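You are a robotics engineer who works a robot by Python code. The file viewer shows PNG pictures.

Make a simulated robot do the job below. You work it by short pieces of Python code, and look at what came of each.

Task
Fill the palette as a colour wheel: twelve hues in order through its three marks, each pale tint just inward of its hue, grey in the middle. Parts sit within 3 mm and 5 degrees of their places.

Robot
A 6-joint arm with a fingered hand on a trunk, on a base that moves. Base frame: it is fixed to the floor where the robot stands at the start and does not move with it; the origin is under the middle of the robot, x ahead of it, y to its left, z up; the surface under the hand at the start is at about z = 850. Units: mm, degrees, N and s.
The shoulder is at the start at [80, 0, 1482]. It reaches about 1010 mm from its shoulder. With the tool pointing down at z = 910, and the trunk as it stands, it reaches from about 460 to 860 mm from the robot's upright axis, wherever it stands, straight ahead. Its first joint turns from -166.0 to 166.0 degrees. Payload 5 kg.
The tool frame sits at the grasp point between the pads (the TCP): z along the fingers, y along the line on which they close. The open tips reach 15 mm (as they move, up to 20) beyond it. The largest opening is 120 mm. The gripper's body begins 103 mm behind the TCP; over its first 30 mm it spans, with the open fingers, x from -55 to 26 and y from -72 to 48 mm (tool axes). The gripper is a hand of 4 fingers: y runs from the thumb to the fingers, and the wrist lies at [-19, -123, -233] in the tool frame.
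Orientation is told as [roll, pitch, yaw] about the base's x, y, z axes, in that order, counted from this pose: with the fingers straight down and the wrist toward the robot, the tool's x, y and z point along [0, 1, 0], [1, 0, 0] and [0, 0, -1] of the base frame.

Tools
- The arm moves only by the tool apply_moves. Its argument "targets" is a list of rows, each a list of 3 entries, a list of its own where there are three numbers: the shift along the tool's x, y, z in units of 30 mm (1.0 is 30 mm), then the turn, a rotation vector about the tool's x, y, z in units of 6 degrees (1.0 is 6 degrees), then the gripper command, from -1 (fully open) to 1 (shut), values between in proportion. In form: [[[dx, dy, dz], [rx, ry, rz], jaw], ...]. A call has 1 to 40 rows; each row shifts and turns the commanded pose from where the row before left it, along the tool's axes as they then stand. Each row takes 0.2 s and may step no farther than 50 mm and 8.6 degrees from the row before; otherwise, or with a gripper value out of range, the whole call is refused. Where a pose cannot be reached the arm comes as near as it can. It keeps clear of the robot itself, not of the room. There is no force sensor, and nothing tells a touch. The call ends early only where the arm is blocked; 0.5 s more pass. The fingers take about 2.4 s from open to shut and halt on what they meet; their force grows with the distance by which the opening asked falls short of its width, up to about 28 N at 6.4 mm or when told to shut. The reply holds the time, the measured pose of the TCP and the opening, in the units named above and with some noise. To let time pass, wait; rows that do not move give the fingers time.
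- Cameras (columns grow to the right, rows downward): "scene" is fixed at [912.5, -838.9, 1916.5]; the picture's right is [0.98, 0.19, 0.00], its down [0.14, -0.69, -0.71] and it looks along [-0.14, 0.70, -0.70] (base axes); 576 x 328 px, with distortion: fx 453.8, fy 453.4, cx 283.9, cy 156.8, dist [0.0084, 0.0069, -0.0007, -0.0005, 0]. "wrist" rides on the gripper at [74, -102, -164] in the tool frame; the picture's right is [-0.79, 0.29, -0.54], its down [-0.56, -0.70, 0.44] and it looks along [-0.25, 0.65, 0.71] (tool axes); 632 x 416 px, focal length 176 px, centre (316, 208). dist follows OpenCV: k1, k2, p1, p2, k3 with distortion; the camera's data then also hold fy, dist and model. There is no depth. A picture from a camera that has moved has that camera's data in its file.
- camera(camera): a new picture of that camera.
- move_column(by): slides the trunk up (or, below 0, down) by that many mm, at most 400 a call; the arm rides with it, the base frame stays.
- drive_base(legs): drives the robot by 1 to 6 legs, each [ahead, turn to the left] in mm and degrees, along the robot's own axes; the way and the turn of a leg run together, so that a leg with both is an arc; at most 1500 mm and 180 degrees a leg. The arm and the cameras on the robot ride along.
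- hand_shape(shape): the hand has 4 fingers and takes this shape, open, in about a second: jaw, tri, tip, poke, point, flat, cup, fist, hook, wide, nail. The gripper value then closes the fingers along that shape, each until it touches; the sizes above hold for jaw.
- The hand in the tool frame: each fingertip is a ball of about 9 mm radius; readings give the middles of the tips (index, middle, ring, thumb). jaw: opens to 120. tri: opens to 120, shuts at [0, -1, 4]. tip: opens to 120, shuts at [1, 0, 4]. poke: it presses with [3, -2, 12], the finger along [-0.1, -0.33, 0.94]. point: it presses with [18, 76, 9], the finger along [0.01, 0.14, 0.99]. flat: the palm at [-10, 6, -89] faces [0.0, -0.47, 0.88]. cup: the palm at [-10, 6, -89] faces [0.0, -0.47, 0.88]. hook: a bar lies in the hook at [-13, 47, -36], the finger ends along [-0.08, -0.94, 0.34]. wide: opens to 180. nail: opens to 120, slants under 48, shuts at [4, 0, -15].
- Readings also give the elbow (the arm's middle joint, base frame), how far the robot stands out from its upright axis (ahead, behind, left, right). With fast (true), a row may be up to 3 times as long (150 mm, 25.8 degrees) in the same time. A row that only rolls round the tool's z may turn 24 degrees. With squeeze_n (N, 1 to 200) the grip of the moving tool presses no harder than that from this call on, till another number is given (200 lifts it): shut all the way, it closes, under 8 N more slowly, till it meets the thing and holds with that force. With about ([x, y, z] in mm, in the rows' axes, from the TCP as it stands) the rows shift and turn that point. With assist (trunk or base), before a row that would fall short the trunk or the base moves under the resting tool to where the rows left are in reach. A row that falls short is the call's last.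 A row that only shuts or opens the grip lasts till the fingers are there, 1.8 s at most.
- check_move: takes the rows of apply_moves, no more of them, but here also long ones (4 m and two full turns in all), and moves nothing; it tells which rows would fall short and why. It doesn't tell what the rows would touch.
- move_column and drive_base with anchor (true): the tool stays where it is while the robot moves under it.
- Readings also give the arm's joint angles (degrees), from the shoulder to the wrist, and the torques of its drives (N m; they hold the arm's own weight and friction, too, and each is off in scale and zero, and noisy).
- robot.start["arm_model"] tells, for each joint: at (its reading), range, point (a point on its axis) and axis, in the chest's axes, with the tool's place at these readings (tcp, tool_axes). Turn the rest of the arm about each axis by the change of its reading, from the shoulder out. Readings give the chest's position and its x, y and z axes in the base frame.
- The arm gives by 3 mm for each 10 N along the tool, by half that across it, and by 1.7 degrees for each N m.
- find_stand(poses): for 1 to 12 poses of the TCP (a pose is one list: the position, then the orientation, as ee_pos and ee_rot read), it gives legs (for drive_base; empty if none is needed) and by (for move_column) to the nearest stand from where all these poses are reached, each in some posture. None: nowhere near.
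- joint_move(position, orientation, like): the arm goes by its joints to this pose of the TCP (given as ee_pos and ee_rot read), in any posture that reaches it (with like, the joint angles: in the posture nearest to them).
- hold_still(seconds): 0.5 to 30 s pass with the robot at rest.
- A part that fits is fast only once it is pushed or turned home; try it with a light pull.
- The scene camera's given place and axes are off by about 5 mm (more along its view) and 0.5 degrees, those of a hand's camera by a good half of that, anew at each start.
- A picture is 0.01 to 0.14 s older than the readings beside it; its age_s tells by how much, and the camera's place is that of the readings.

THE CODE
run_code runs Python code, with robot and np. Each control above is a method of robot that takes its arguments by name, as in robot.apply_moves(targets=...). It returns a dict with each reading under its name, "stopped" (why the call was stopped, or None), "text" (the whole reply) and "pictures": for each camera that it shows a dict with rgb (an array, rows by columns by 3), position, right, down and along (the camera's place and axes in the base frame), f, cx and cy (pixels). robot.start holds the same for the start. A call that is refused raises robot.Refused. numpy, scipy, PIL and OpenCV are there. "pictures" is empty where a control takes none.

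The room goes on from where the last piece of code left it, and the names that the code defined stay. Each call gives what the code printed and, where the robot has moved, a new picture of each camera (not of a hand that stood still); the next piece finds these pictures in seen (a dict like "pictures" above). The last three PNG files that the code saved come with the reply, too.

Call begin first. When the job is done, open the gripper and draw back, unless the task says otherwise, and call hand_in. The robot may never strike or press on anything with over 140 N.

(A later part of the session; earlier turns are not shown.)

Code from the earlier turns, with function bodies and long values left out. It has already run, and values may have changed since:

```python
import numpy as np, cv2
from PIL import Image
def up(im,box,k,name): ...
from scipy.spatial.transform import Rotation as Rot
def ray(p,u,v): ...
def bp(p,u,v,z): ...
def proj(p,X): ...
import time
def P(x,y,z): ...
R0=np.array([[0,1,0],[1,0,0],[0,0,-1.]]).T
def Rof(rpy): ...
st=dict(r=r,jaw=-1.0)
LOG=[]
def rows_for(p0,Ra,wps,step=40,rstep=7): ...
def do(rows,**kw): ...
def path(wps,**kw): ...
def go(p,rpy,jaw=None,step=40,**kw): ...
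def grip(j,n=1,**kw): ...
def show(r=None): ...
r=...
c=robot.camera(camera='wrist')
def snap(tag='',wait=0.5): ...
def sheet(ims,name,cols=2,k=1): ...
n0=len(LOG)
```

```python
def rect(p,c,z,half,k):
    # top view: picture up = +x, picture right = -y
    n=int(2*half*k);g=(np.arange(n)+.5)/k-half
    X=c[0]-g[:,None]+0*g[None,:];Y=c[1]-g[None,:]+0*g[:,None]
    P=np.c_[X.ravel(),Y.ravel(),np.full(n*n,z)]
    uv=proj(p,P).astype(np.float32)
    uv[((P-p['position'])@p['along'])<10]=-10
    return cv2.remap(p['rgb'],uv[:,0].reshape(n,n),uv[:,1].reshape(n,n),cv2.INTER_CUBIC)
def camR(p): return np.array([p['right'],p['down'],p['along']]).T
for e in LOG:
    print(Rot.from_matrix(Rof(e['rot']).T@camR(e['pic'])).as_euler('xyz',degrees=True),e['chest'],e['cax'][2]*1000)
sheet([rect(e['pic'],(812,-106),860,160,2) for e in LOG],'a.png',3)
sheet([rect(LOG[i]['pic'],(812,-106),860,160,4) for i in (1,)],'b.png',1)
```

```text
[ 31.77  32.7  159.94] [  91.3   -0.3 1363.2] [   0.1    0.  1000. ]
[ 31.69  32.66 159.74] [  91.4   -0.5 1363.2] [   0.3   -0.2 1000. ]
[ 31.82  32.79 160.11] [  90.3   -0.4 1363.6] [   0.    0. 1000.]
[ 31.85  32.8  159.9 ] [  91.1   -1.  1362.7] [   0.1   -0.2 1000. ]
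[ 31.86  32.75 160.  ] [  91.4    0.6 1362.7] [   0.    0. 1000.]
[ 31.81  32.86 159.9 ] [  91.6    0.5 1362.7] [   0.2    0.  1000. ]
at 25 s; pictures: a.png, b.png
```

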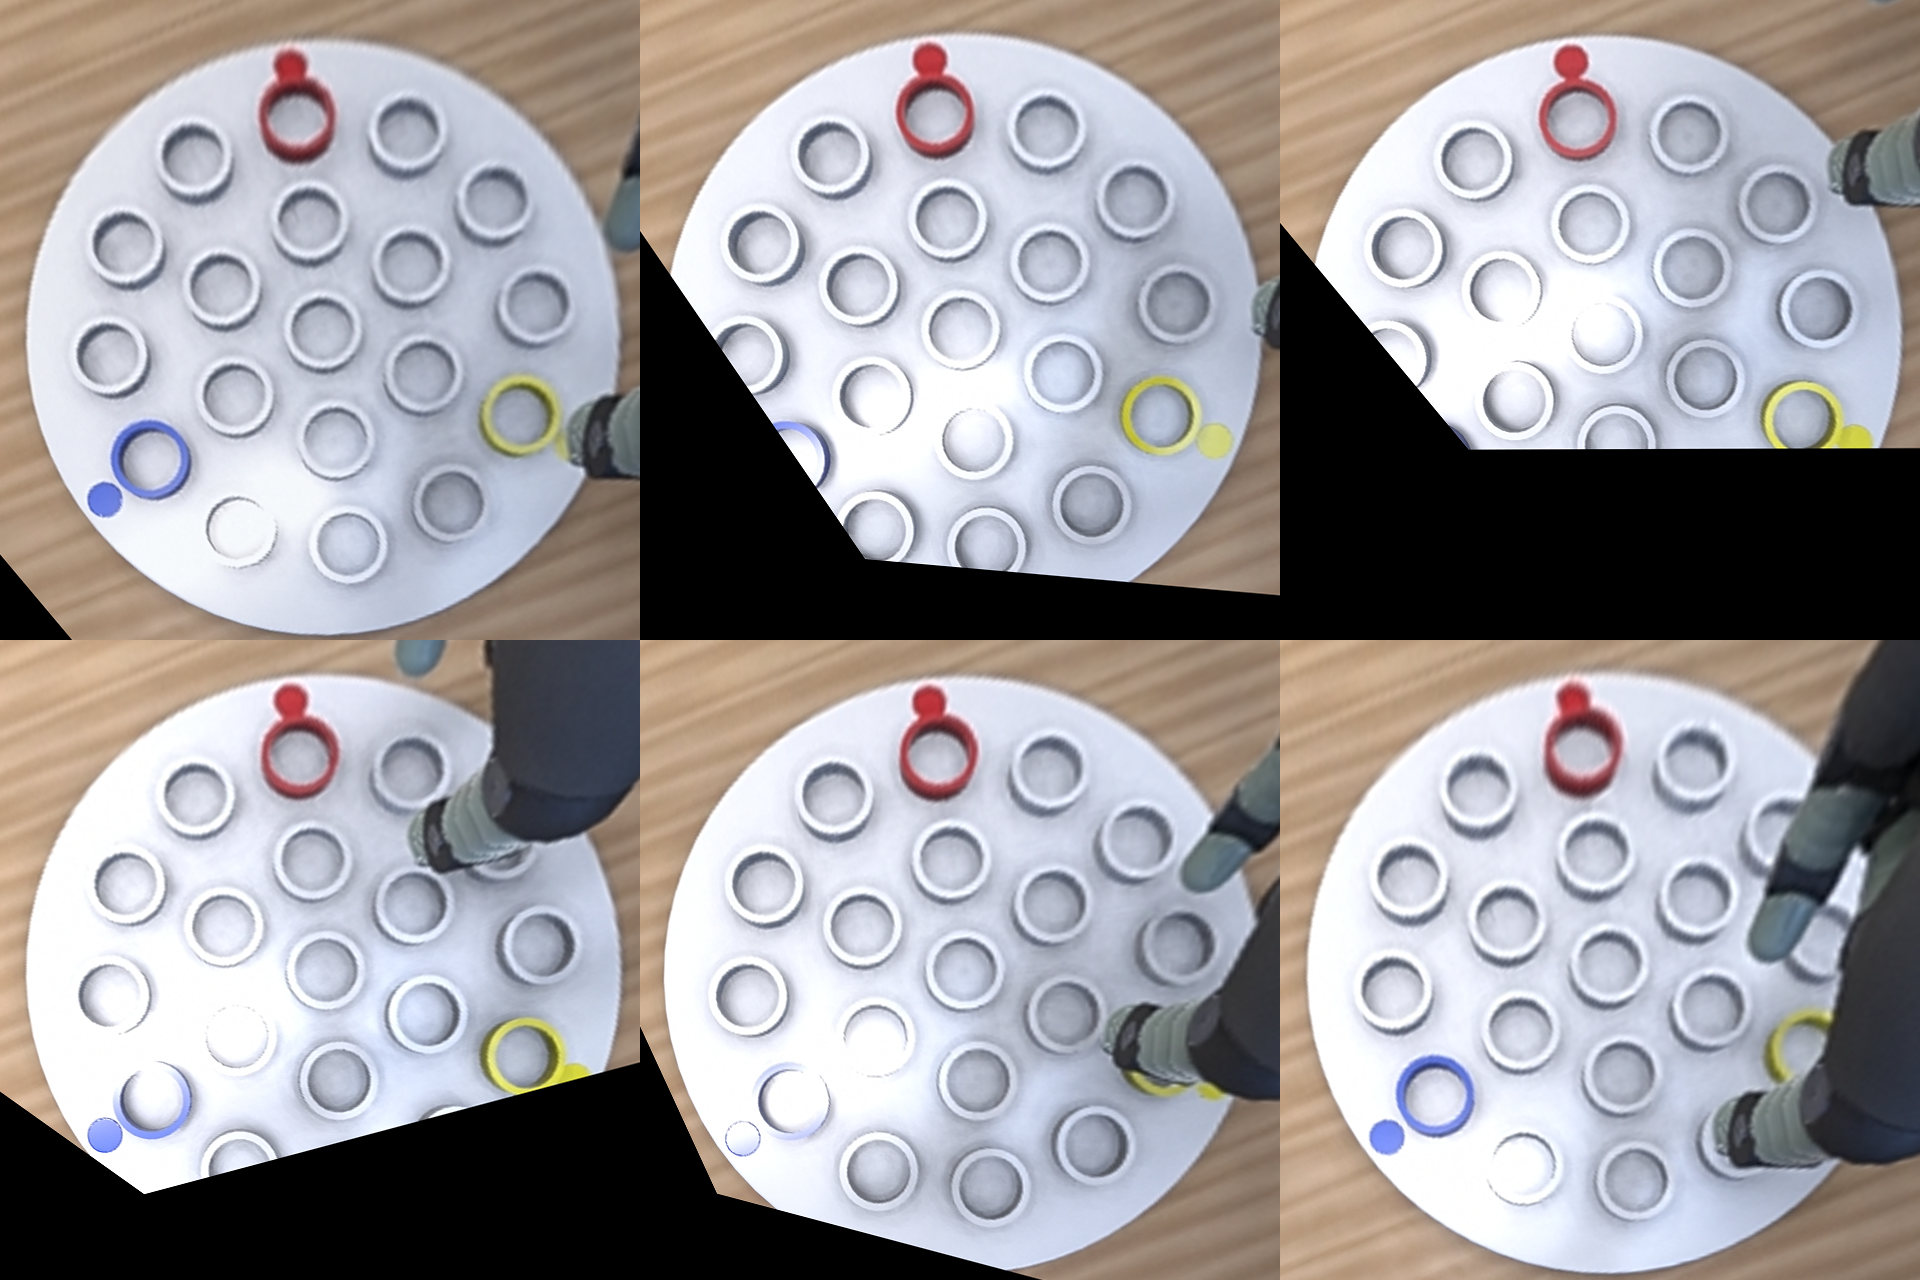

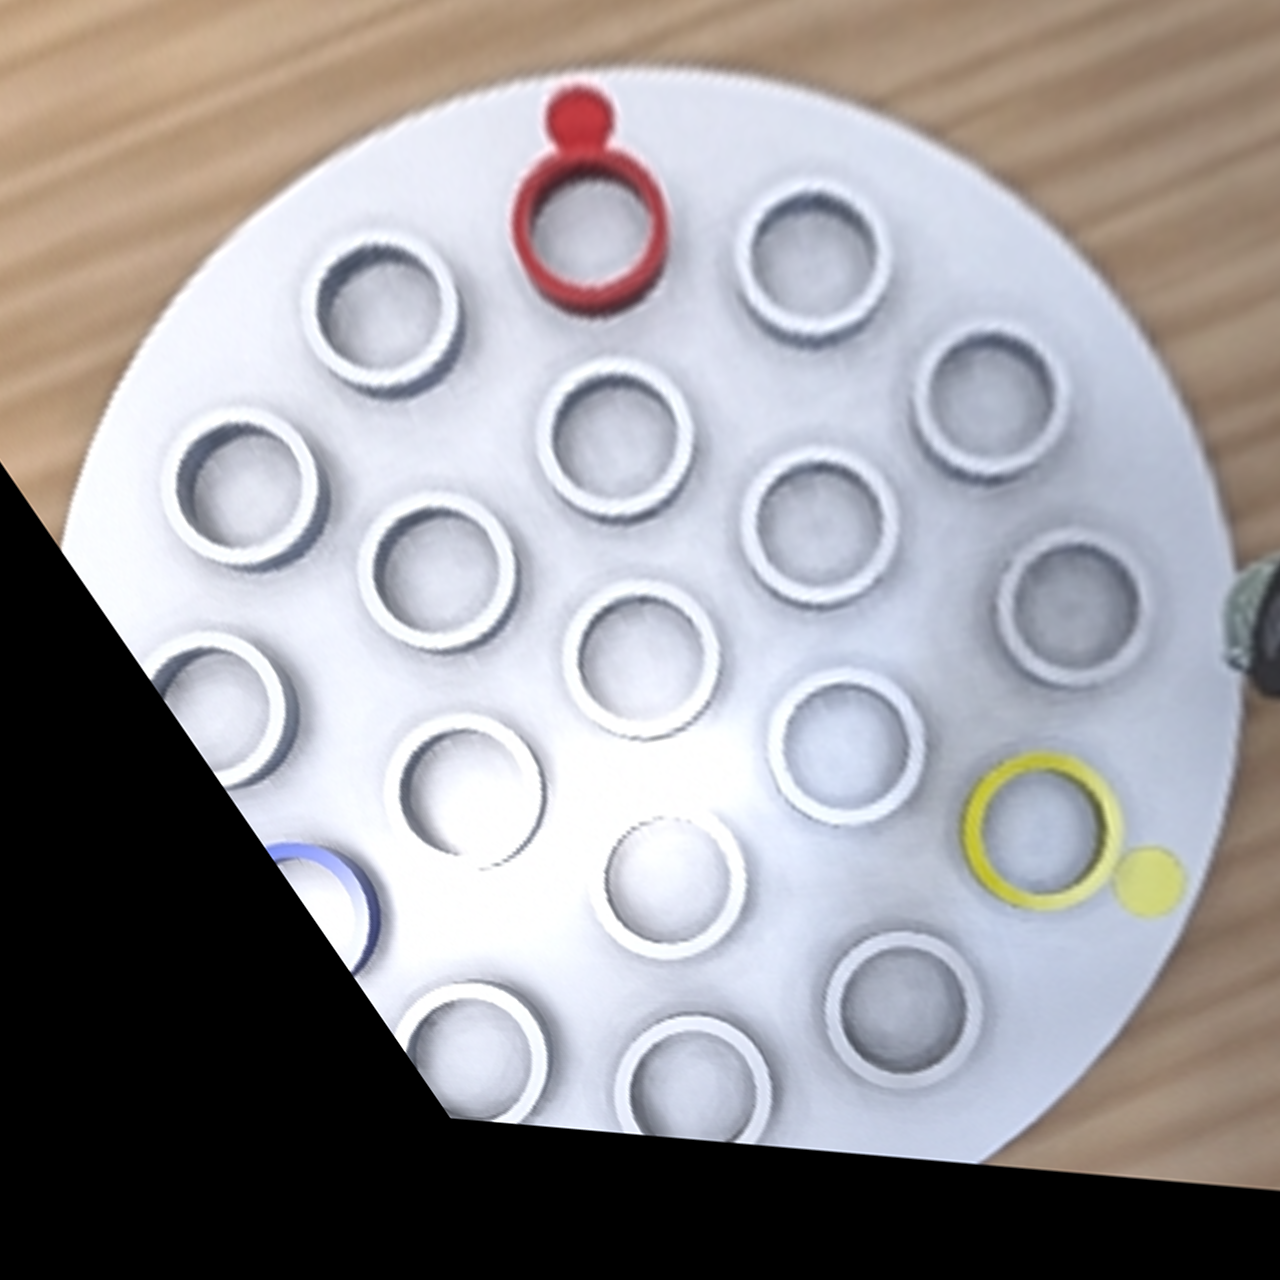

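```python
path([([740,-100,1010],[0,0,-5],0.2),([720,200,1010],[0,0,18],0.2),([660,340,1000],[0,0,30],0.2)]);show()
n0=len(LOG)
for p,y in [([650,340,960],30),([780,350,950],25),([760,450,940],35),([680,560,940],45),([580,560,940],50),([560,440,945],35),([680,430,930],20),([700,460,990],50)]:
    go(p,[0,0,y]);e=snap('tray');show();print('   elbow',st['r']['elbow'])
sheet([e['pic']['rgb'] for e in LOG[n0:]],'a.png',3)
sheet([rect(e['pic'],(610,470),872,240,1.3) for e in LOG[n0:]],'b.png',3)
```

```text
28.1 [663.6, 338.7, 998.7] [0.2, 0.1, 29.9] open 47.4 tips [0.1, 32.2, 5.2] [0.1, -34.4, 2.3] J [-33.4, 25.6, 0.0, 110.5, -2.0, -99.3, 2.7]
29.5 [650.3, 341.8, 960.0] [-0.2, 0.2, 29.9] open 47.4 tips [0.1, 32.2, 5.2] [0.1, -34.4, 2.3] J [-34.7, 21.2, 0.0, 110.1, -3.0, -94.6, 3.5]
   elbow [321.0, 103.4, 996.4]
31.2 [777.2, 347.7, 951.1] [0.3, -0.2, 25.1] open 47.4 tips [0.1, 32.2, 5.2] [0.1, -34.4, 2.3] J [-28.9, 34.0, 0.0, 85.8, -2.1, -82.6, 3.4]
   elbow [396.4, 125.6, 1048.5]
32.8 [760.6, 451.9, 939.7] [-0.1, 0.0, 34.9] open 47.4 tips [0.1, 32.2, 5.2] [0.1, -34.4, 2.3] J [-36.2, 39.9, 0.0, 73.0, -0.9, -76.1, 1.2]
   elbow [405.7, 172.9, 1073.4]
34.5 [677.7, 559.3, 938.6] [0.0, 0.1, 45.0] open 47.4 tips [0.1, 32.2, 5.2] [0.1, -34.4, 2.3] J [-46.5, 41.8, 0.0, 69.3, -0.9, -74.1, 1.5]
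   elbow [379.5, 217.9, 1085.7]
36.1 [580.8, 560.4, 940.7] [-0.1, 0.1, 50.1] open 47.4 tips [0.1, 32.2, 5.2] [0.1, -34.4, 2.3] J [-52.7, 33.0, 0.0, 85.8, -1.7, -81.8, 2.4]
   elbow [325.9, 203.0, 1042.9]
37.8 [560.8, 439.9, 944.0] [-0.2, -0.1, 35.0] open 47.4 tips [0.1, 32.2, 5.2] [0.1, -34.4, 2.3] J [-49.8, 19.8, 0.0, 108.9, -9.1, -92.4, 11.3]
   elbow [283.8, 131.8, 992.6]
39.5 [680.7, 428.6, 932.1] [0.1, -0.1, 20.2] open 47.4 tips [0.1, 32.2, 5.2] [0.1, -34.4, 2.3] J [-42.5, 28.9, 0.0, 91.4, -13.1, -85.3, 19.2]
   elbow [341.4, 156.3, 1026.2]
41.4 [701.1, 462.4, 988.7] [0.2, 0.2, 49.9] open 47.4 tips [0.1, 32.2, 5.2] [0.1, -34.4, 2.3] J [-37.4, 37.9, 0.0, 85.5, 7.5, -87.2, -10.3]
   elbow [393.6, 170.4, 1066.2]
at 41 s; pictures: scene, wrist, a.png, b.png
```

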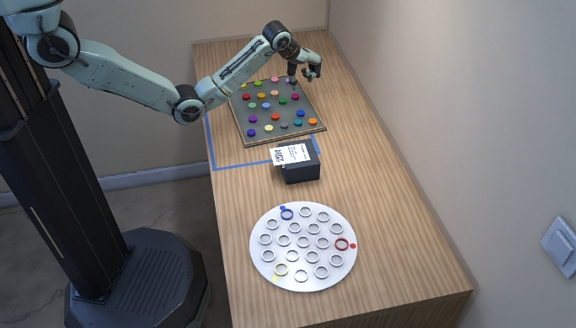

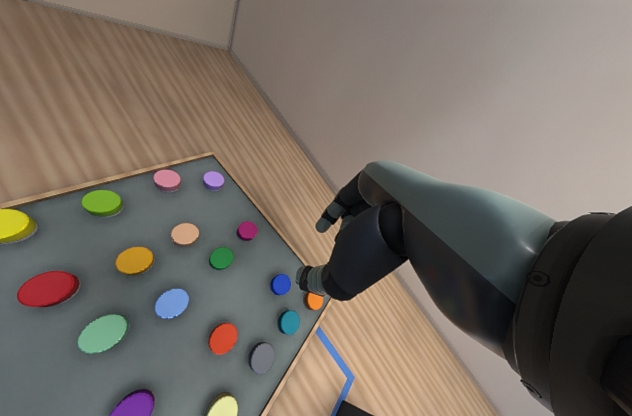

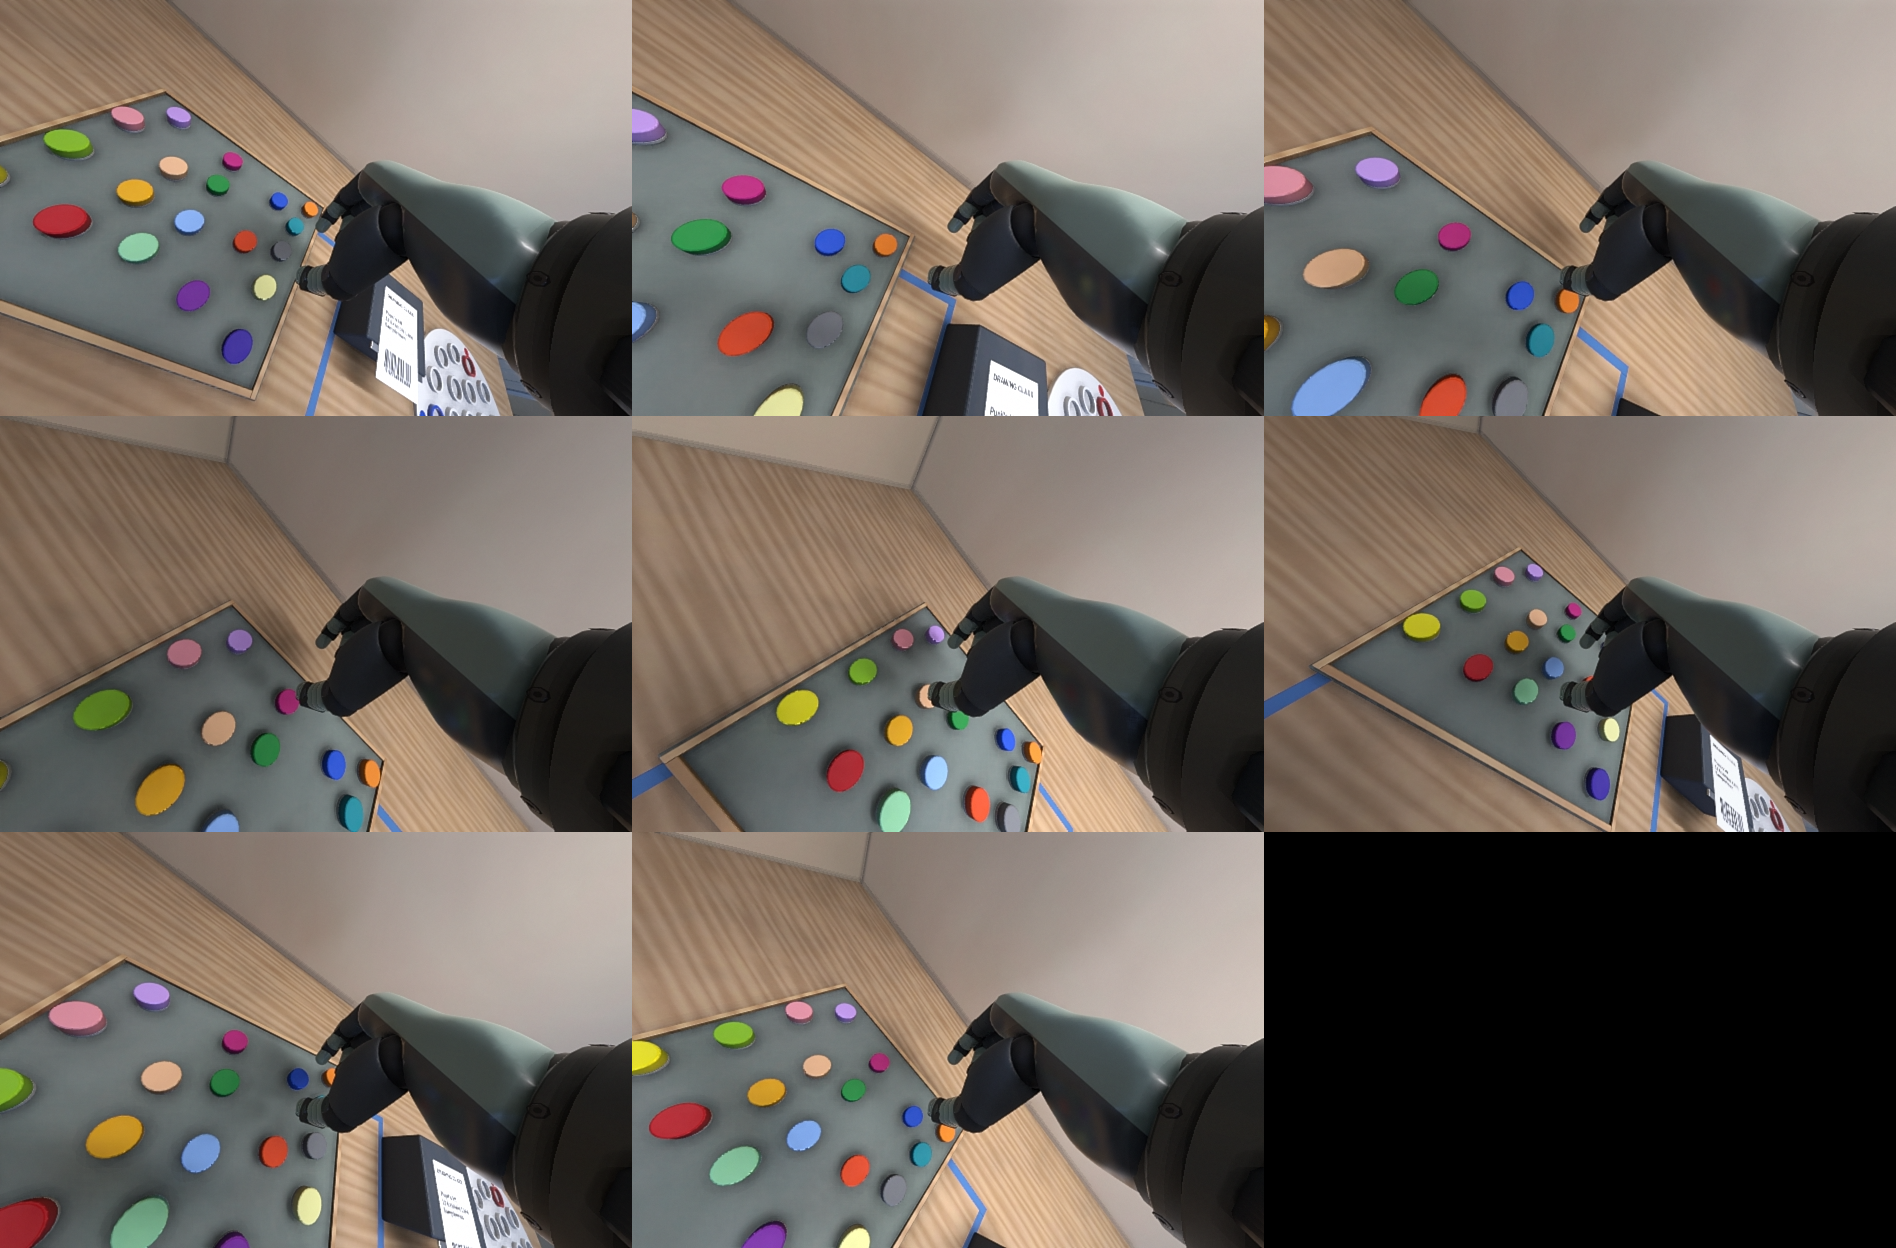

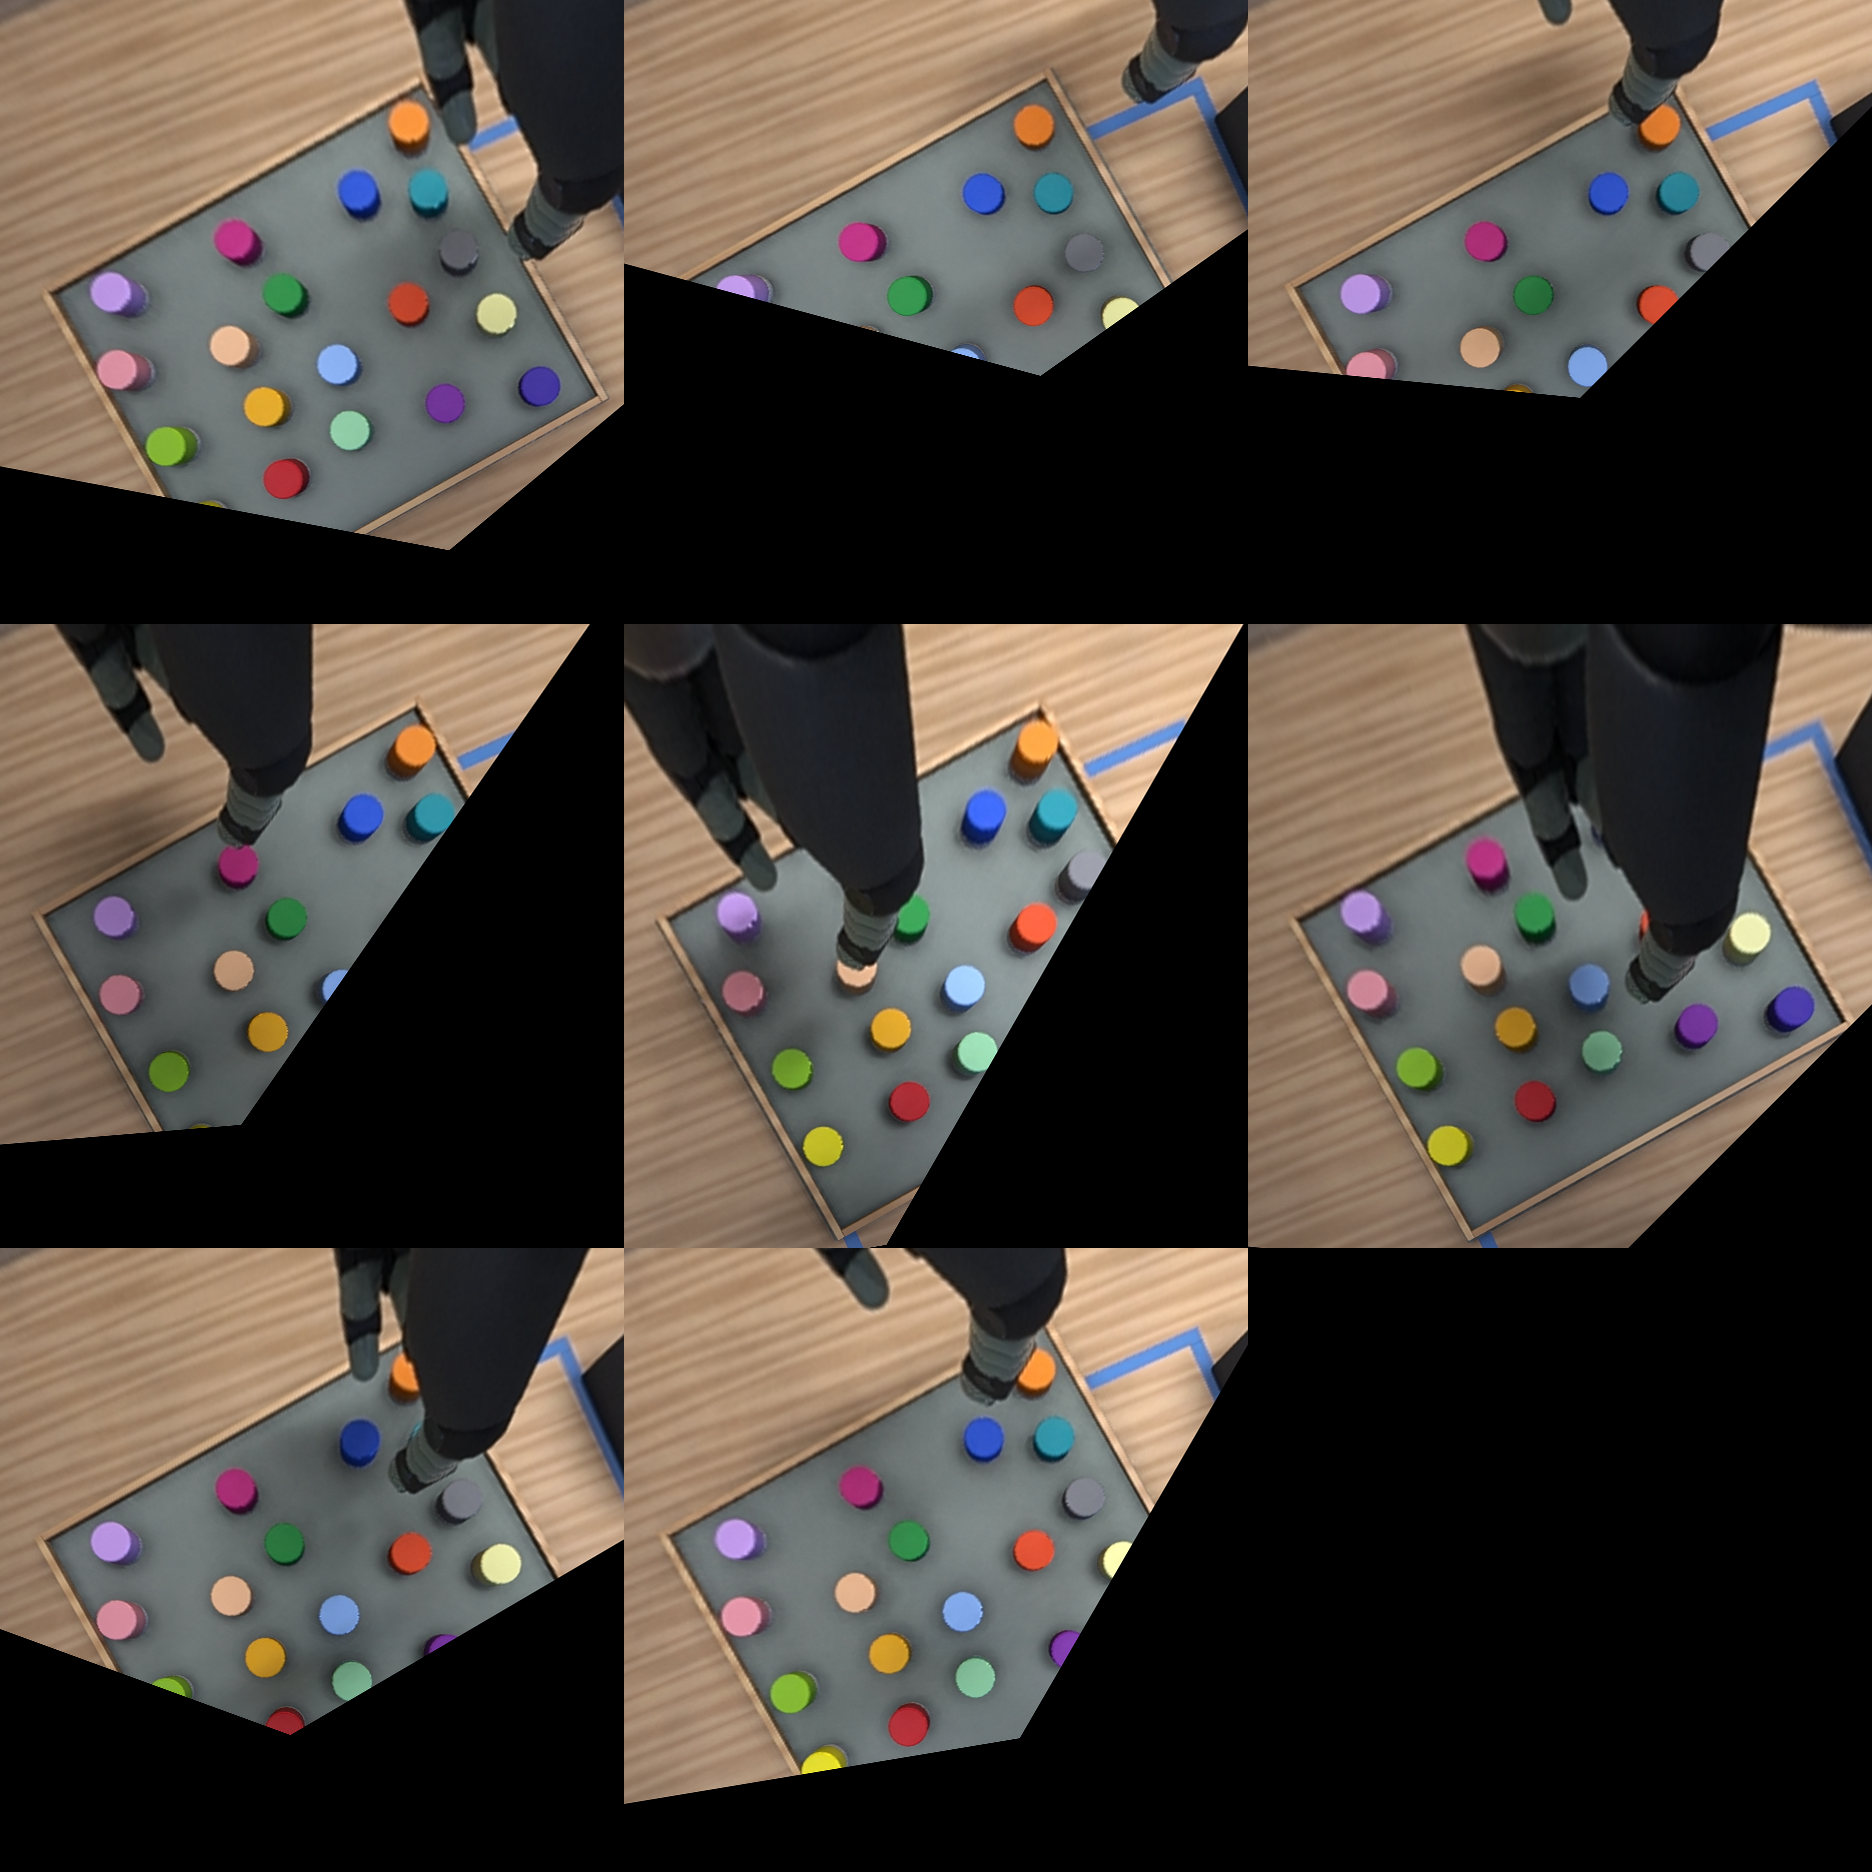

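```python
def crop(im,cx,cy,h,k):
    M=np.array([[k,0,-(cx-h)*k+(k-1)/2],[0,k,-(cy-h)*k+(k-1)/2]],float)
    return cv2.warpAffine(im,M,(2*h*k,2*h*k),flags=cv2.INTER_CUBIC)
ims=[crop(LOG[6]['pic']['rgb'],68,145,36,8),crop(LOG[6]['pic']['rgb'],128,120,36,8),crop(LOG[12]['pic']['rgb'],78,186,36,8),crop(LOG[12]['pic']['rgb'],152,165,36,8),crop(LOG[7]['pic']['rgb'],20,126,36,8),crop(LOG[10]['pic']['rgb'],346,385,36,8)]
ims=[(255*(i/255.)**0.7).astype(np.uint8) for i in ims]
sheet(ims,'a.png',3)
ims=[crop(LOG[1]['pic']['rgb'],88,193,36,8),crop(LOG[1]['pic']['rgb'],207,180,36,8),crop(LOG[2]['pic']['rgb'],82,250,36,8),crop(LOG[0]['pic']['rgb'],141,231,36,8),crop(LOG[3]['pic']['rgb'],97,333,42,7),crop(LOG[1]['pic']['rgb'],257,313,36,8)]
sheet(ims,'b.png',3)
```

```text
at 41 s; pictures: a.png, b.png
```

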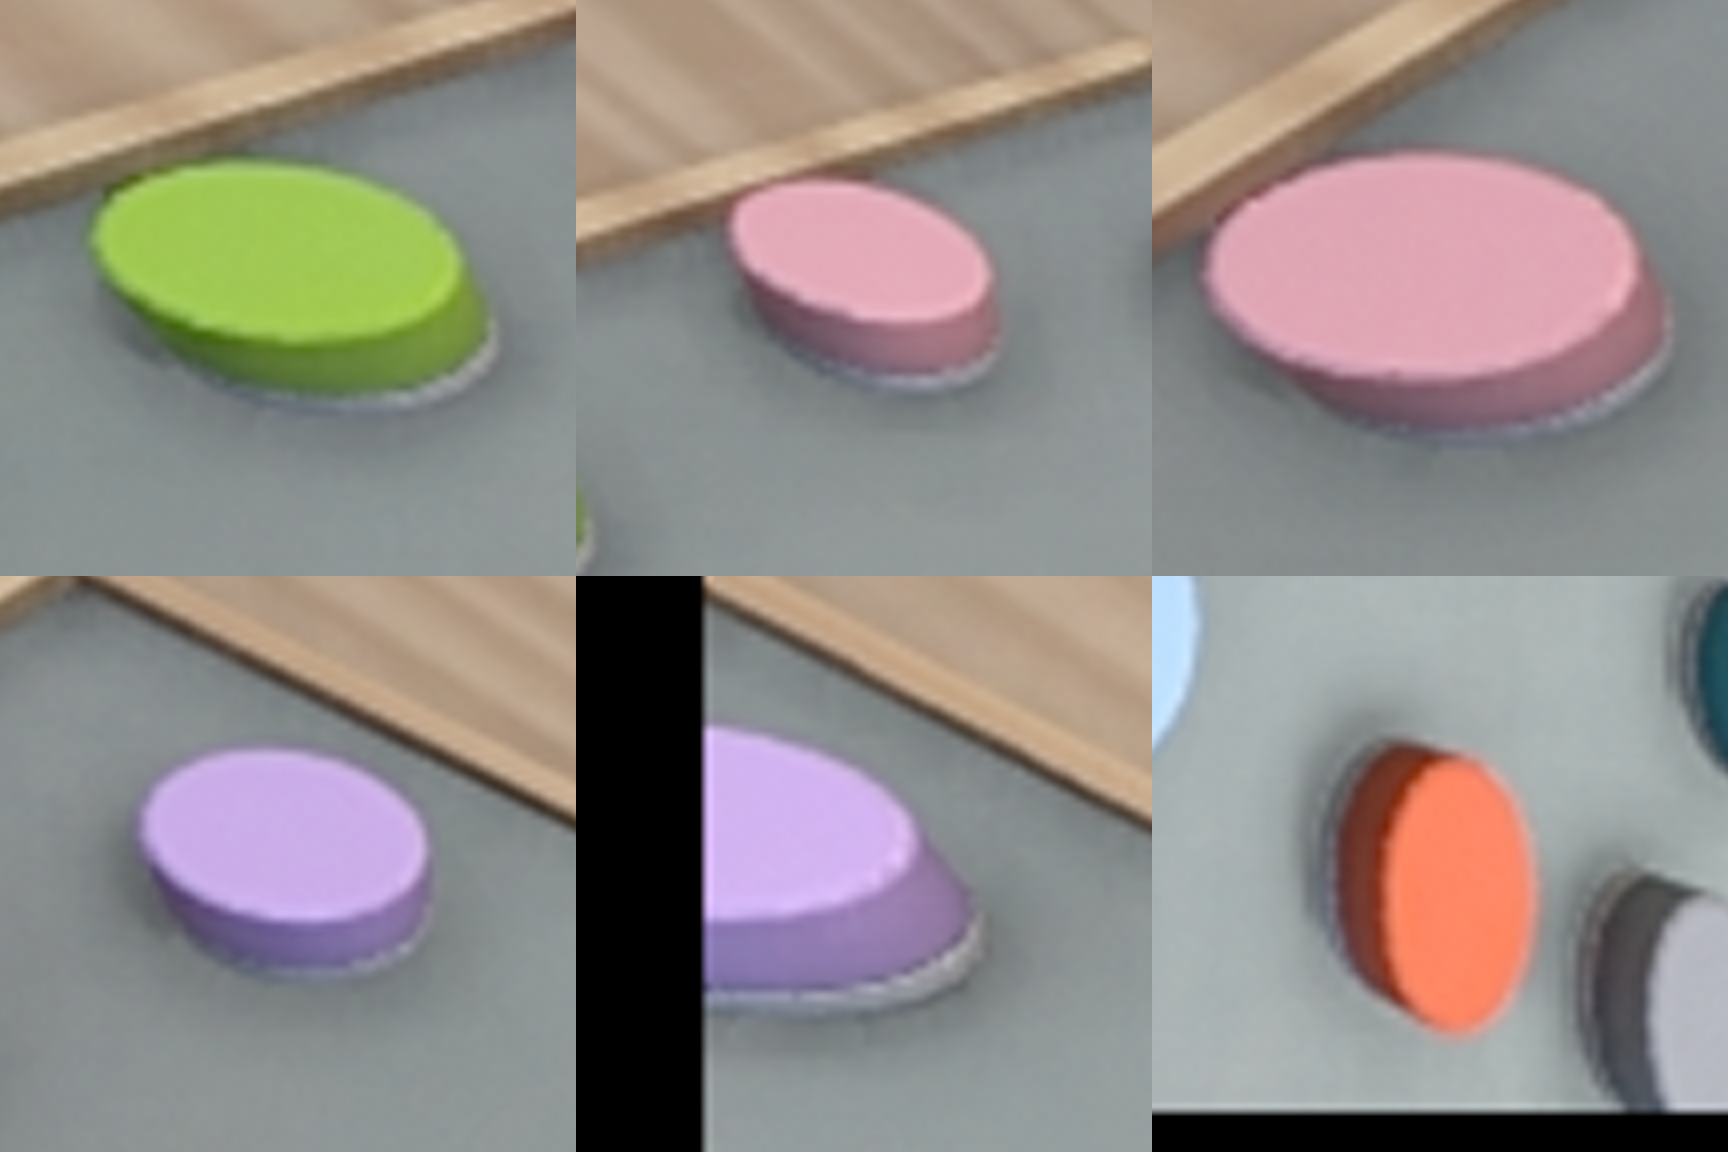

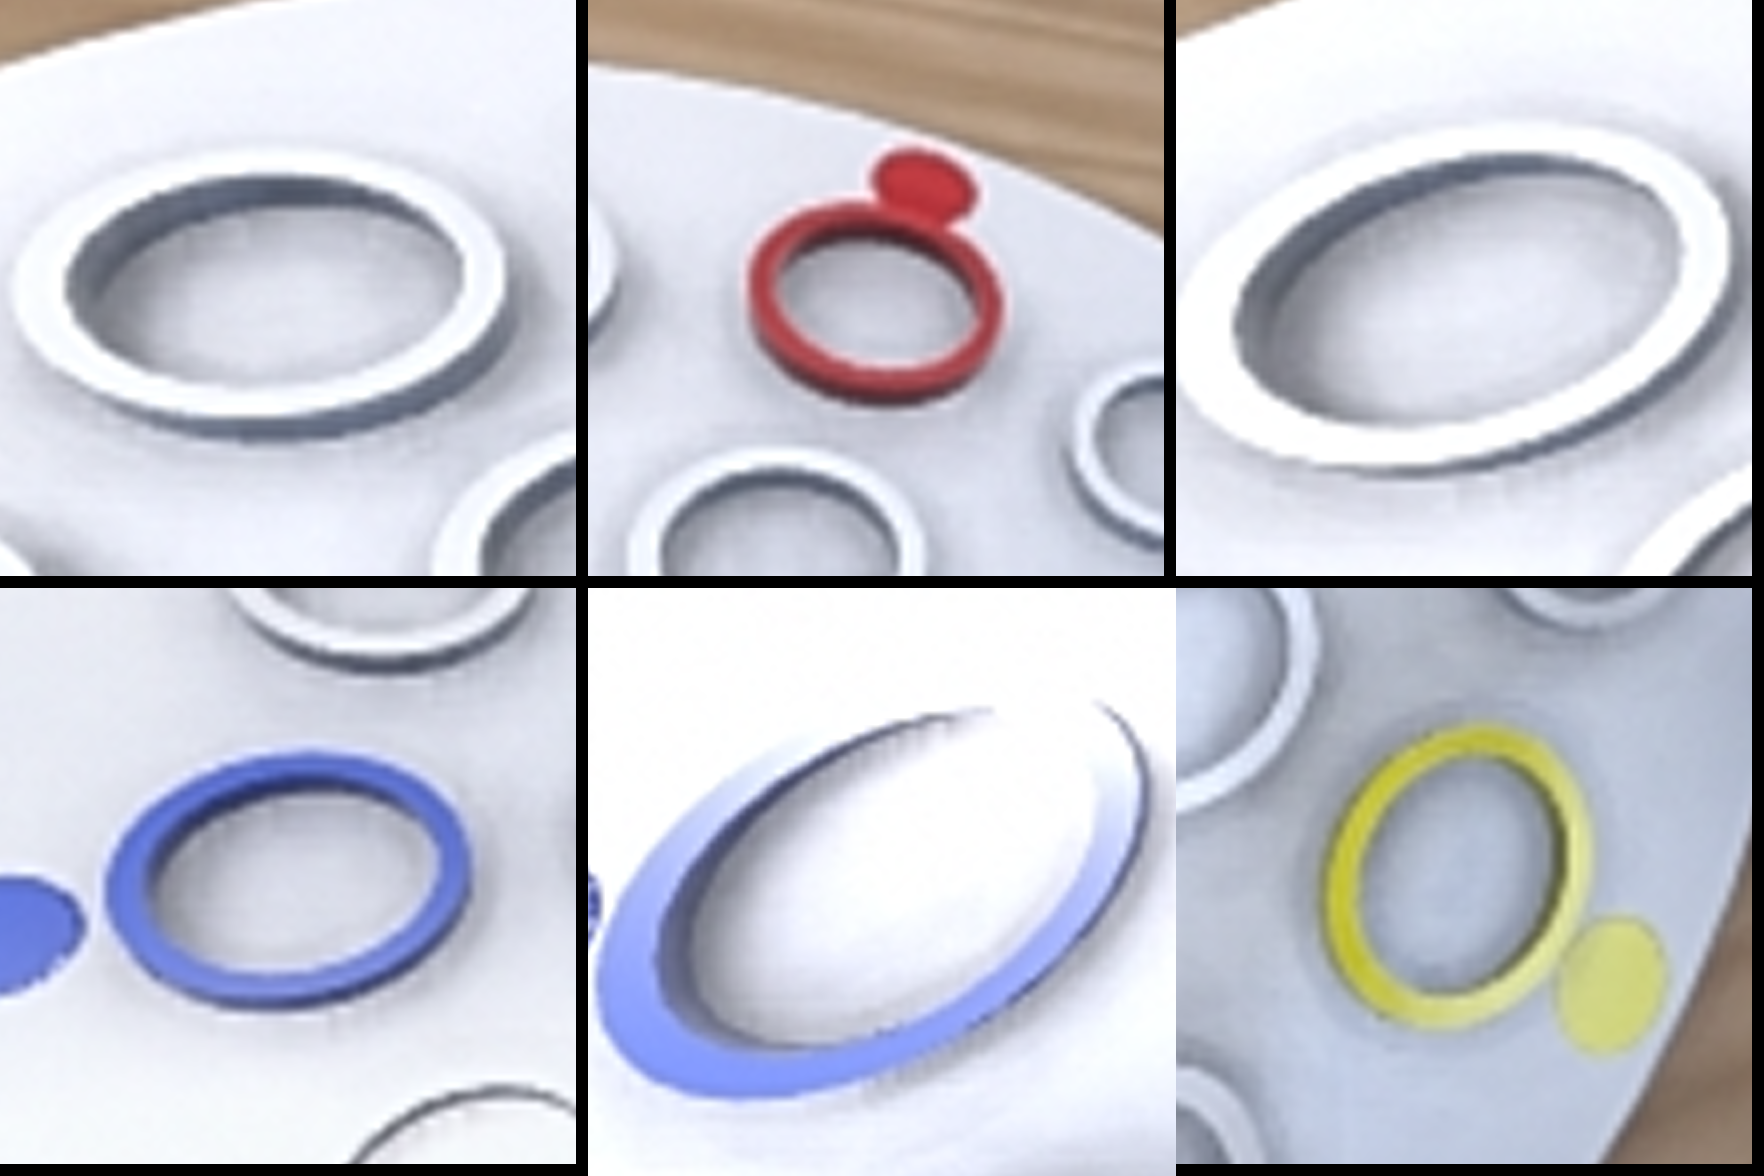

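```python
from scipy.optimize import least_squares
from scipy.ndimage import map_coordinates, gaussian_filter1d
def samp(im,uv):
    sh=uv.shape[:-1];u=uv[...,0].ravel();v=uv[...,1].ravel()
    o=cv2.remap(im.astype(np.float32),u.astype(np.float32).reshape(sh),v.astype(np.float32).reshape(sh),cv2.INTER_CUBIC)
    return o
# hand mask (same in all views at this opening)
hm=np.zeros((416,632),np.uint8)
cv2.fillPoly(hm,[np.array([(312,228),(326,198),(362,160),(395,155),(632,200),(632,416),(540,416),(495,355),(420,290),(405,268),(345,304),(295,292),(292,268),(322,258),(330,238)])],1)
def valid(uv,mask=hm):
    u=np.round(uv[...,0]).astype(int);v=np.round(uv[...,1]).astype(int)
    ok=(u>2)&(u<629)&(v>2)&(v<413)
    if mask is not None: ok&=mask[np.clip(v,0,415),np.clip(u,0,631)]==0
    return ok
def edges(p,c,rad,mode,w=3.0,N=48,mask=hm,thr=8):
    a=np.arange(N)*2*np.pi/N;s=np.arange(-w-1,w+1.01,0.1)
    P=np.stack([c[0]+(rad+s)[None]*np.cos(a)[:,None],c[1]+(rad+s)[None]*np.sin(a)[:,None],np.full((N,len(s)),c[2])],-1)
    if (np.array(c)-p['position'])@p['along']<40: return np.zeros((0,2))
    uv=proj(p,P.reshape(-1,3)).reshape(N,len(s),2)
    ok=valid(uv,mask).all(1)
    if ok.sum()<6: return np.zeros((0,2))
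    pr=samp(p['rgb'],uv)
    g=gaussian_filter1d(pr,3,axis=1,order=1)*10
    if mode=='disc':
        top=np.median(pr[ok][:,:5].reshape(-1,3),0)
        d=np.linalg.norm(pr-top,axis=2); m=gaussian_filter1d(d,3,axis=1,order=1)*10
    elif mode=='in': m=g.mean(2)
    elif mode=='out': m=-g.mean(2)
    else: m=np.linalg.norm(g,axis=2)
    out=[]
    for i in np.where(ok)[0]:
        mm=m[i,10:-10];j=int(np.argmax(mm))
        if mode=='disc':
            pk=[k for k in range(1,len(mm)-1) if mm[k]>=mm[k-1] and mm[k]>=mm[k+1] and mm[k]>0.5*mm[j]]
            if pk: j=pk[0]
        if j==0 or j==len(mm)-1 or mm[j]<thr: continue
        out.append(uv[i,j+10])
    return np.array(out).reshape(-1,2)
def bpn(p,uv,z):
    d=np.c_[(uv[:,0]-p['cx'])/p['f'],(uv[:,1]-p['cy'])/p['f'],np.ones(len(uv))]@camR(p).T
    return p['position']+d*((z-p['position'][2])/d[:,2])[:,None]
def fitc(P,rad=None,c0=None):
    c0=P[:,:2].mean(0) if c0 is None else np.array(c0[:2])
    if rad is None:
        f=lambda x:np.linalg.norm(P[:,:2]-x[:2],axis=1)-x[2]
        s=least_squares(f,[*c0,15],loss='soft_l1',f_scale=.3);return s.x,np.median(abs(s.fun))
    f=lambda x:np.linalg.norm(P[:,:2]-x,axis=1)-rad
    s=least_squares(f,c0,loss='soft_l1',f_scale=.3);return s.x,np.median(abs(s.fun))
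rp=dict(orange=(410,124),blue=(359,192),teal=(429,191),grey=(460,250),magenta=(236,240),lilac=(111,293),green=(284,294),redor=(409,303),cream=(497,314),peach=(230,345),sky=(338,364),pink=(117,369),indigo=(541,386),violet=(445,403),amber=(264,406),mint=(350,430),ygreen=(166,446),red=(284,478),yellow=(199,522))
D={k:np.array([610+240-v/1.3,470+240-u/1.3,872.]) for k,(u,v) in rp.items()}
for k in D:
    s=''
    for e in LOG[6:14]:
        c=D[k].copy()
        for it in range(2):
            uv=edges(e['pic'],c,15,'disc',w=4 if it==0 else 2.5)
            if len(uv)<30: break
            x,res=fitc(bpn(e['pic'],uv,872));c[:2]=x[:2]
        else: s+=' (%.1f %.1f r%.1f)'%tuple(x)
    print(k,s)
```

```text
orange  (756.7 395.5 r15.5) (753.8 394.7 r15.2) (756.4 390.2 r15.1) (759.1 391.4 r15.1)
blue  (703.1 434.8 r13.8) (700.9 433.5 r14.4) (701.3 432.5 r14.4) (703.3 430.3 r14.3) (706.1 431.3 r14.0) (703.2 432.9 r15.1) (703.4 433.1 r14.1)
teal  (704.0 380.5 r14.1) (701.5 379.5 r14.6) (702.1 377.9 r14.9) (706.7 376.8 r14.4) (704.4 378.8 r14.5)
grey  (657.7 357.4 r14.1) (655.6 356.0 r14.5) (656.1 355.0 r14.7) (658.3 355.4 r14.6)
magenta  (665.5 529.3 r13.8) (663.6 529.1 r14.3) (664.1 527.6 r14.4) (665.5 526.2 r14.5) (668.4 526.9 r13.8) (664.6 528.6 r14.1) (666.3 528.0 r14.1)
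lilac  (625.4 624.7 r15.1) (623.9 623.5 r15.0) (625.2 622.5 r15.0) (628.4 623.1 r15.0) (628.9 623.1 r15.0) (624.1 624.7 r15.1) (626.2 624.2 r15.0)
green  (624.6 492.3 r14.5) (622.4 492.2 r14.8) (623.3 490.9 r14.8) (624.5 488.8 r14.8) (627.2 489.2 r14.3) (622.8 491.2 r14.7) (625.0 490.9 r14.5)
redor  (616.8 395.8 r14.6) (614.4 395.0 r15.1) (619.5 392.4 r14.8) (615.6 393.6 r14.9) (617.6 394.3 r14.9)
cream  (608.8 327.9 r15.1) (607.0 324.5 r15.3)
peach  (584.2 533.2 r15.0) (582.3 531.5 r15.1) (583.5 530.0 r15.1) (587.3 530.6 r15.1) (582.3 532.3 r15.2) (584.8 532.3 r15.1)
sky  (569.8 450.6 r15.0) (567.9 448.7 r15.0) (572.1 447.6 r15.1) (573.0 447.3 r15.0) (567.7 448.9 r15.2) (570.3 449.4 r15.1)
pink  (565.6 620.0 r15.0) (564.8 618.0 r15.1) (567.5 618.8 r15.2) (568.4 618.2 r15.0) (563.8 620.2 r15.1) (566.2 619.8 r15.0)
indigo  (552.5 294.6 r14.2) (556.5 289.4 r14.9)
violet  (539.5 367.5 r13.9) (542.0 364.0 r14.0)
amber  (537.1 507.0 r15.0) (536.1 503.8 r15.1) (539.0 504.6 r15.1) (539.9 504.7 r15.1) (534.8 506.0 r15.2) (537.7 506.2 r15.1)
mint  (518.8 440.9 r15.0) (520.9 437.9 r15.1) (521.7 437.8 r15.1) (516.4 439.1 r15.2) (519.4 439.7 r15.0)
ygreen  (506.6 582.5 r15.0) (505.3 580.2 r15.1) (508.0 580.9 r15.0) (508.5 580.4 r14.9) (507.1 582.3 r15.0)
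red  (481.5 492.4 r14.8) (482.9 489.8 r14.8) (483.6 489.4 r14.7) (481.9 491.2 r14.6)
yellow  (448.2 556.8 r15.2) (448.8 556.5 r15.2)
at 41 s; pictures: none, as the robot has not moved
```

```python
def ringset(c,th,r1=55,r2=108,z=860):
    o={'c':np.array([c[0],c[1],z])}
    for i in range(12):
        a=np.radians(th-30*i);o['o%d'%i]=np.array([c[0]+r2*np.cos(a),c[1]+r2*np.sin(a),z])
    for i in range(0,12,2):
        a=np.radians(th-30*i);o['i%d'%i]=np.array([c[0]+r1*np.cos(a),c[1]+r1*np.sin(a),z])
    return o
RG=ringset((807,-106.5),6.7)
def mk(pos,R,f=175.8): return dict(position=np.array(pos),right=R[:,0],down=R[:,1],along=R[:,2],f=f,cx=316.,cy=208.)
CAL=dict(t=np.zeros(3),w=np.zeros(3),f=175.8,cx=316.,cy=208.)
def corr(e,cal=None,d=None):
    cal=cal or CAL;p=e['pic'];R=camR(p)
    pos=p['position']+R@cal['t'];R=R@Rot.from_rotvec(np.radians(cal['w'])).as_matrix()
    if d is not None:
        pos=pos+d[:3];R=Rot.from_rotvec(np.radians(d[3:])).as_matrix()@R
    q=mk(pos,R,cal['f']);q['cx']=cal['cx'];q['cy']=cal['cy'];q['rgb']=p['rgb'];return q
GEO=dict(zd=872.,zr=860.,rd=15.,ri=15.7,ro=19.5)
def collect(views,DV,w0=4):
    obs=[]
    for vi in views:
        e=LOG[vi];p=corr(e,d=DV.get(vi))
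        if e['tag']=='tray':
            for k in D:
                c=D[k].copy();c[2]=GEO['zd']
                for it in range(2):
                    uv=edges(p,c,15,'disc',w=w0 if it==0 else 2.0)
                    if len(uv)<30: break
                    x,res=fitc(bpn(p,uv,c[2]));c[:2]=x[:2]
                else: obs.append((vi,k,'rd',uv))
        elif e['tag']=='pal':
            for k in RG:
                if k in('o0','o4','o8'): continue
                c=RG[k].copy();c[2]=GEO['zr']
                for it in range(3):
                    uv=edges(p,c,GEO['ri'],'in',w=w0 if it==0 else 1.5)
                    if len(uv)<30: break
                    x,res=fitc(bpn(p,uv,c[2]),GEO['ri'],c);c[:2]=x[:2]
                else:
                    uo=edges(p,c,GEO['ro'],'out',w=1.5)
                    if len(uo)>=24: obs.append((vi,k,'ri',uv));obs.append((vi,k,'ro',uo))
    return obs
def BA(obs,sp=0.6,sr=0.1,freef=True):
    views=sorted({o[0] for o in obs});keys=sorted({o[1] for o in obs});dk=sorted({o[1] for o in obs if o[2]=='rd'})
    ALL={**D,**RG}
    x0=np.r_[CAL['t'],CAL['w'],CAL['f'],CAL['cx'],CAL['cy'],GEO['zd'],GEO['zr'],GEO['ri'],GEO['ro'],np.zeros(6*len(views)),np.concatenate([ALL[k][:2] for k in keys]),np.full(len(dk),15.)]
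    def un(x):
        cal=dict(t=x[:3],w=x[3:6],f=x[6],cx=x[7],cy=x[8]);g=dict(zd=x[9],zr=x[10],ri=x[11],ro=x[12],rd=15.)
        n=13;dv={v:x[n+6*i:n+6*i+6] for i,v in enumerate(views)};n+=6*len(views)
        C={k:x[n+2*i:n+2*i+2] for i,k in enumerate(keys)};n+=2*len(keys)
        return cal,g,dv,C,dict(zip(dk,x[n:]))
    def f(x):
        cal,g,dv,C,rd=un(x);ps={v:corr(LOG[v],cal,dv[v]) for v in views};o=[]
        for v,k,t,uv in obs:
            P=bpn(ps[v],uv,g['zd'] if t=='rd' else g['zr'])
            r=(np.linalg.norm(P[:,:2]-C[k],axis=1)-(rd[k] if t=='rd' else g[t]))/0.3
            o.append(0.35*np.sign(r)*np.sqrt(2*(np.sqrt(1+r*r)-1)))
        for v in views: o.append(dv[v]/np.r_[[sp]*3,[sr]*3])
        o.append(np.r_[cal['t']/3,cal['w']/.4,(cal['f']-175.8)/(2 if freef else .01),(cal['cx']-316)/1,(cal['cy']-208)/1])
        return np.concatenate(o)
    s=least_squares(f,x0,x_scale='jac',max_nfev=15)
    cov=np.linalg.pinv(s.jac.T@s.jac)
    return un(s.x),np.sqrt(np.diag(cov))[:13],s
t=time.time()
DV={}
obs=collect(range(14),DV);print(len(obs))
(cal,g,dv,C,rd),sd,s=BA(obs)
print(cal,g,sd,np.sqrt(np.mean(s.fun**2)),time.time()-t)
for v in dv: print(v,dv[v])
```

```text
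230
{'t': array([-1.77, -2.52,  0.21]), 'w': array([ 0.2 , -0.23, -0.05]), 'f': np.float64(175.79785287958336), 'cx': np.float64(315.51888298131826), 'cy': np.float64(207.5310690637086)} {'zd': np.float64(877.9582118408846), 'zr': np.float64(868.4634161953079), 'ri': np.float64(15.199982471104411), 'ro': np.float64(18.849564481408432), 'rd': 15.0} [1.94 1.67 2.33 0.17 0.16 0.1  0.67 0.52 0.44 3.18 3.27 0.07 0.09] 0.29645056545308673 20.088671445846558
0 [ 1.05 -0.39  0.78 -0.03 -0.08 -0.01]
1 [-0.56  0.07 -0.93 -0.06 -0.01 -0.02]
2 [-0.11  0.27 -0.12 -0.01 -0.01  0.  ]
3 [-0.2  -0.26  0.63 -0.02 -0.    0.05]
4 [-0.26 -0.17 -0.22 -0.06 -0.03 -0.04]
5 [ 0.08  0.47 -0.13  0.06  0.03  0.02]
6 [ 0.37 -0.21  0.68  0.03  0.07 -0.02]
7 [-0.36  0.65 -0.31  0.02  0.02  0.01]
8 [-0.28 -0.02  0.53  0.02  0.03 -0.01]
9 [ 0.38 -0.33 -0.19 -0.   -0.02  0.01]
10 [ 0.11 -0.53  0.29 -0.11 -0.02 -0.01]
11 [-0.32  0.83 -0.15  0.08  0.    0.01]
12 [ 0.58 -0.66 -0.72  0.02  0.03 -0.02]
13 [-0.49  0.27 -0.13 -0.04  0.03  0.05]
at 41 s; pictures: none, as the robot has not moved
```

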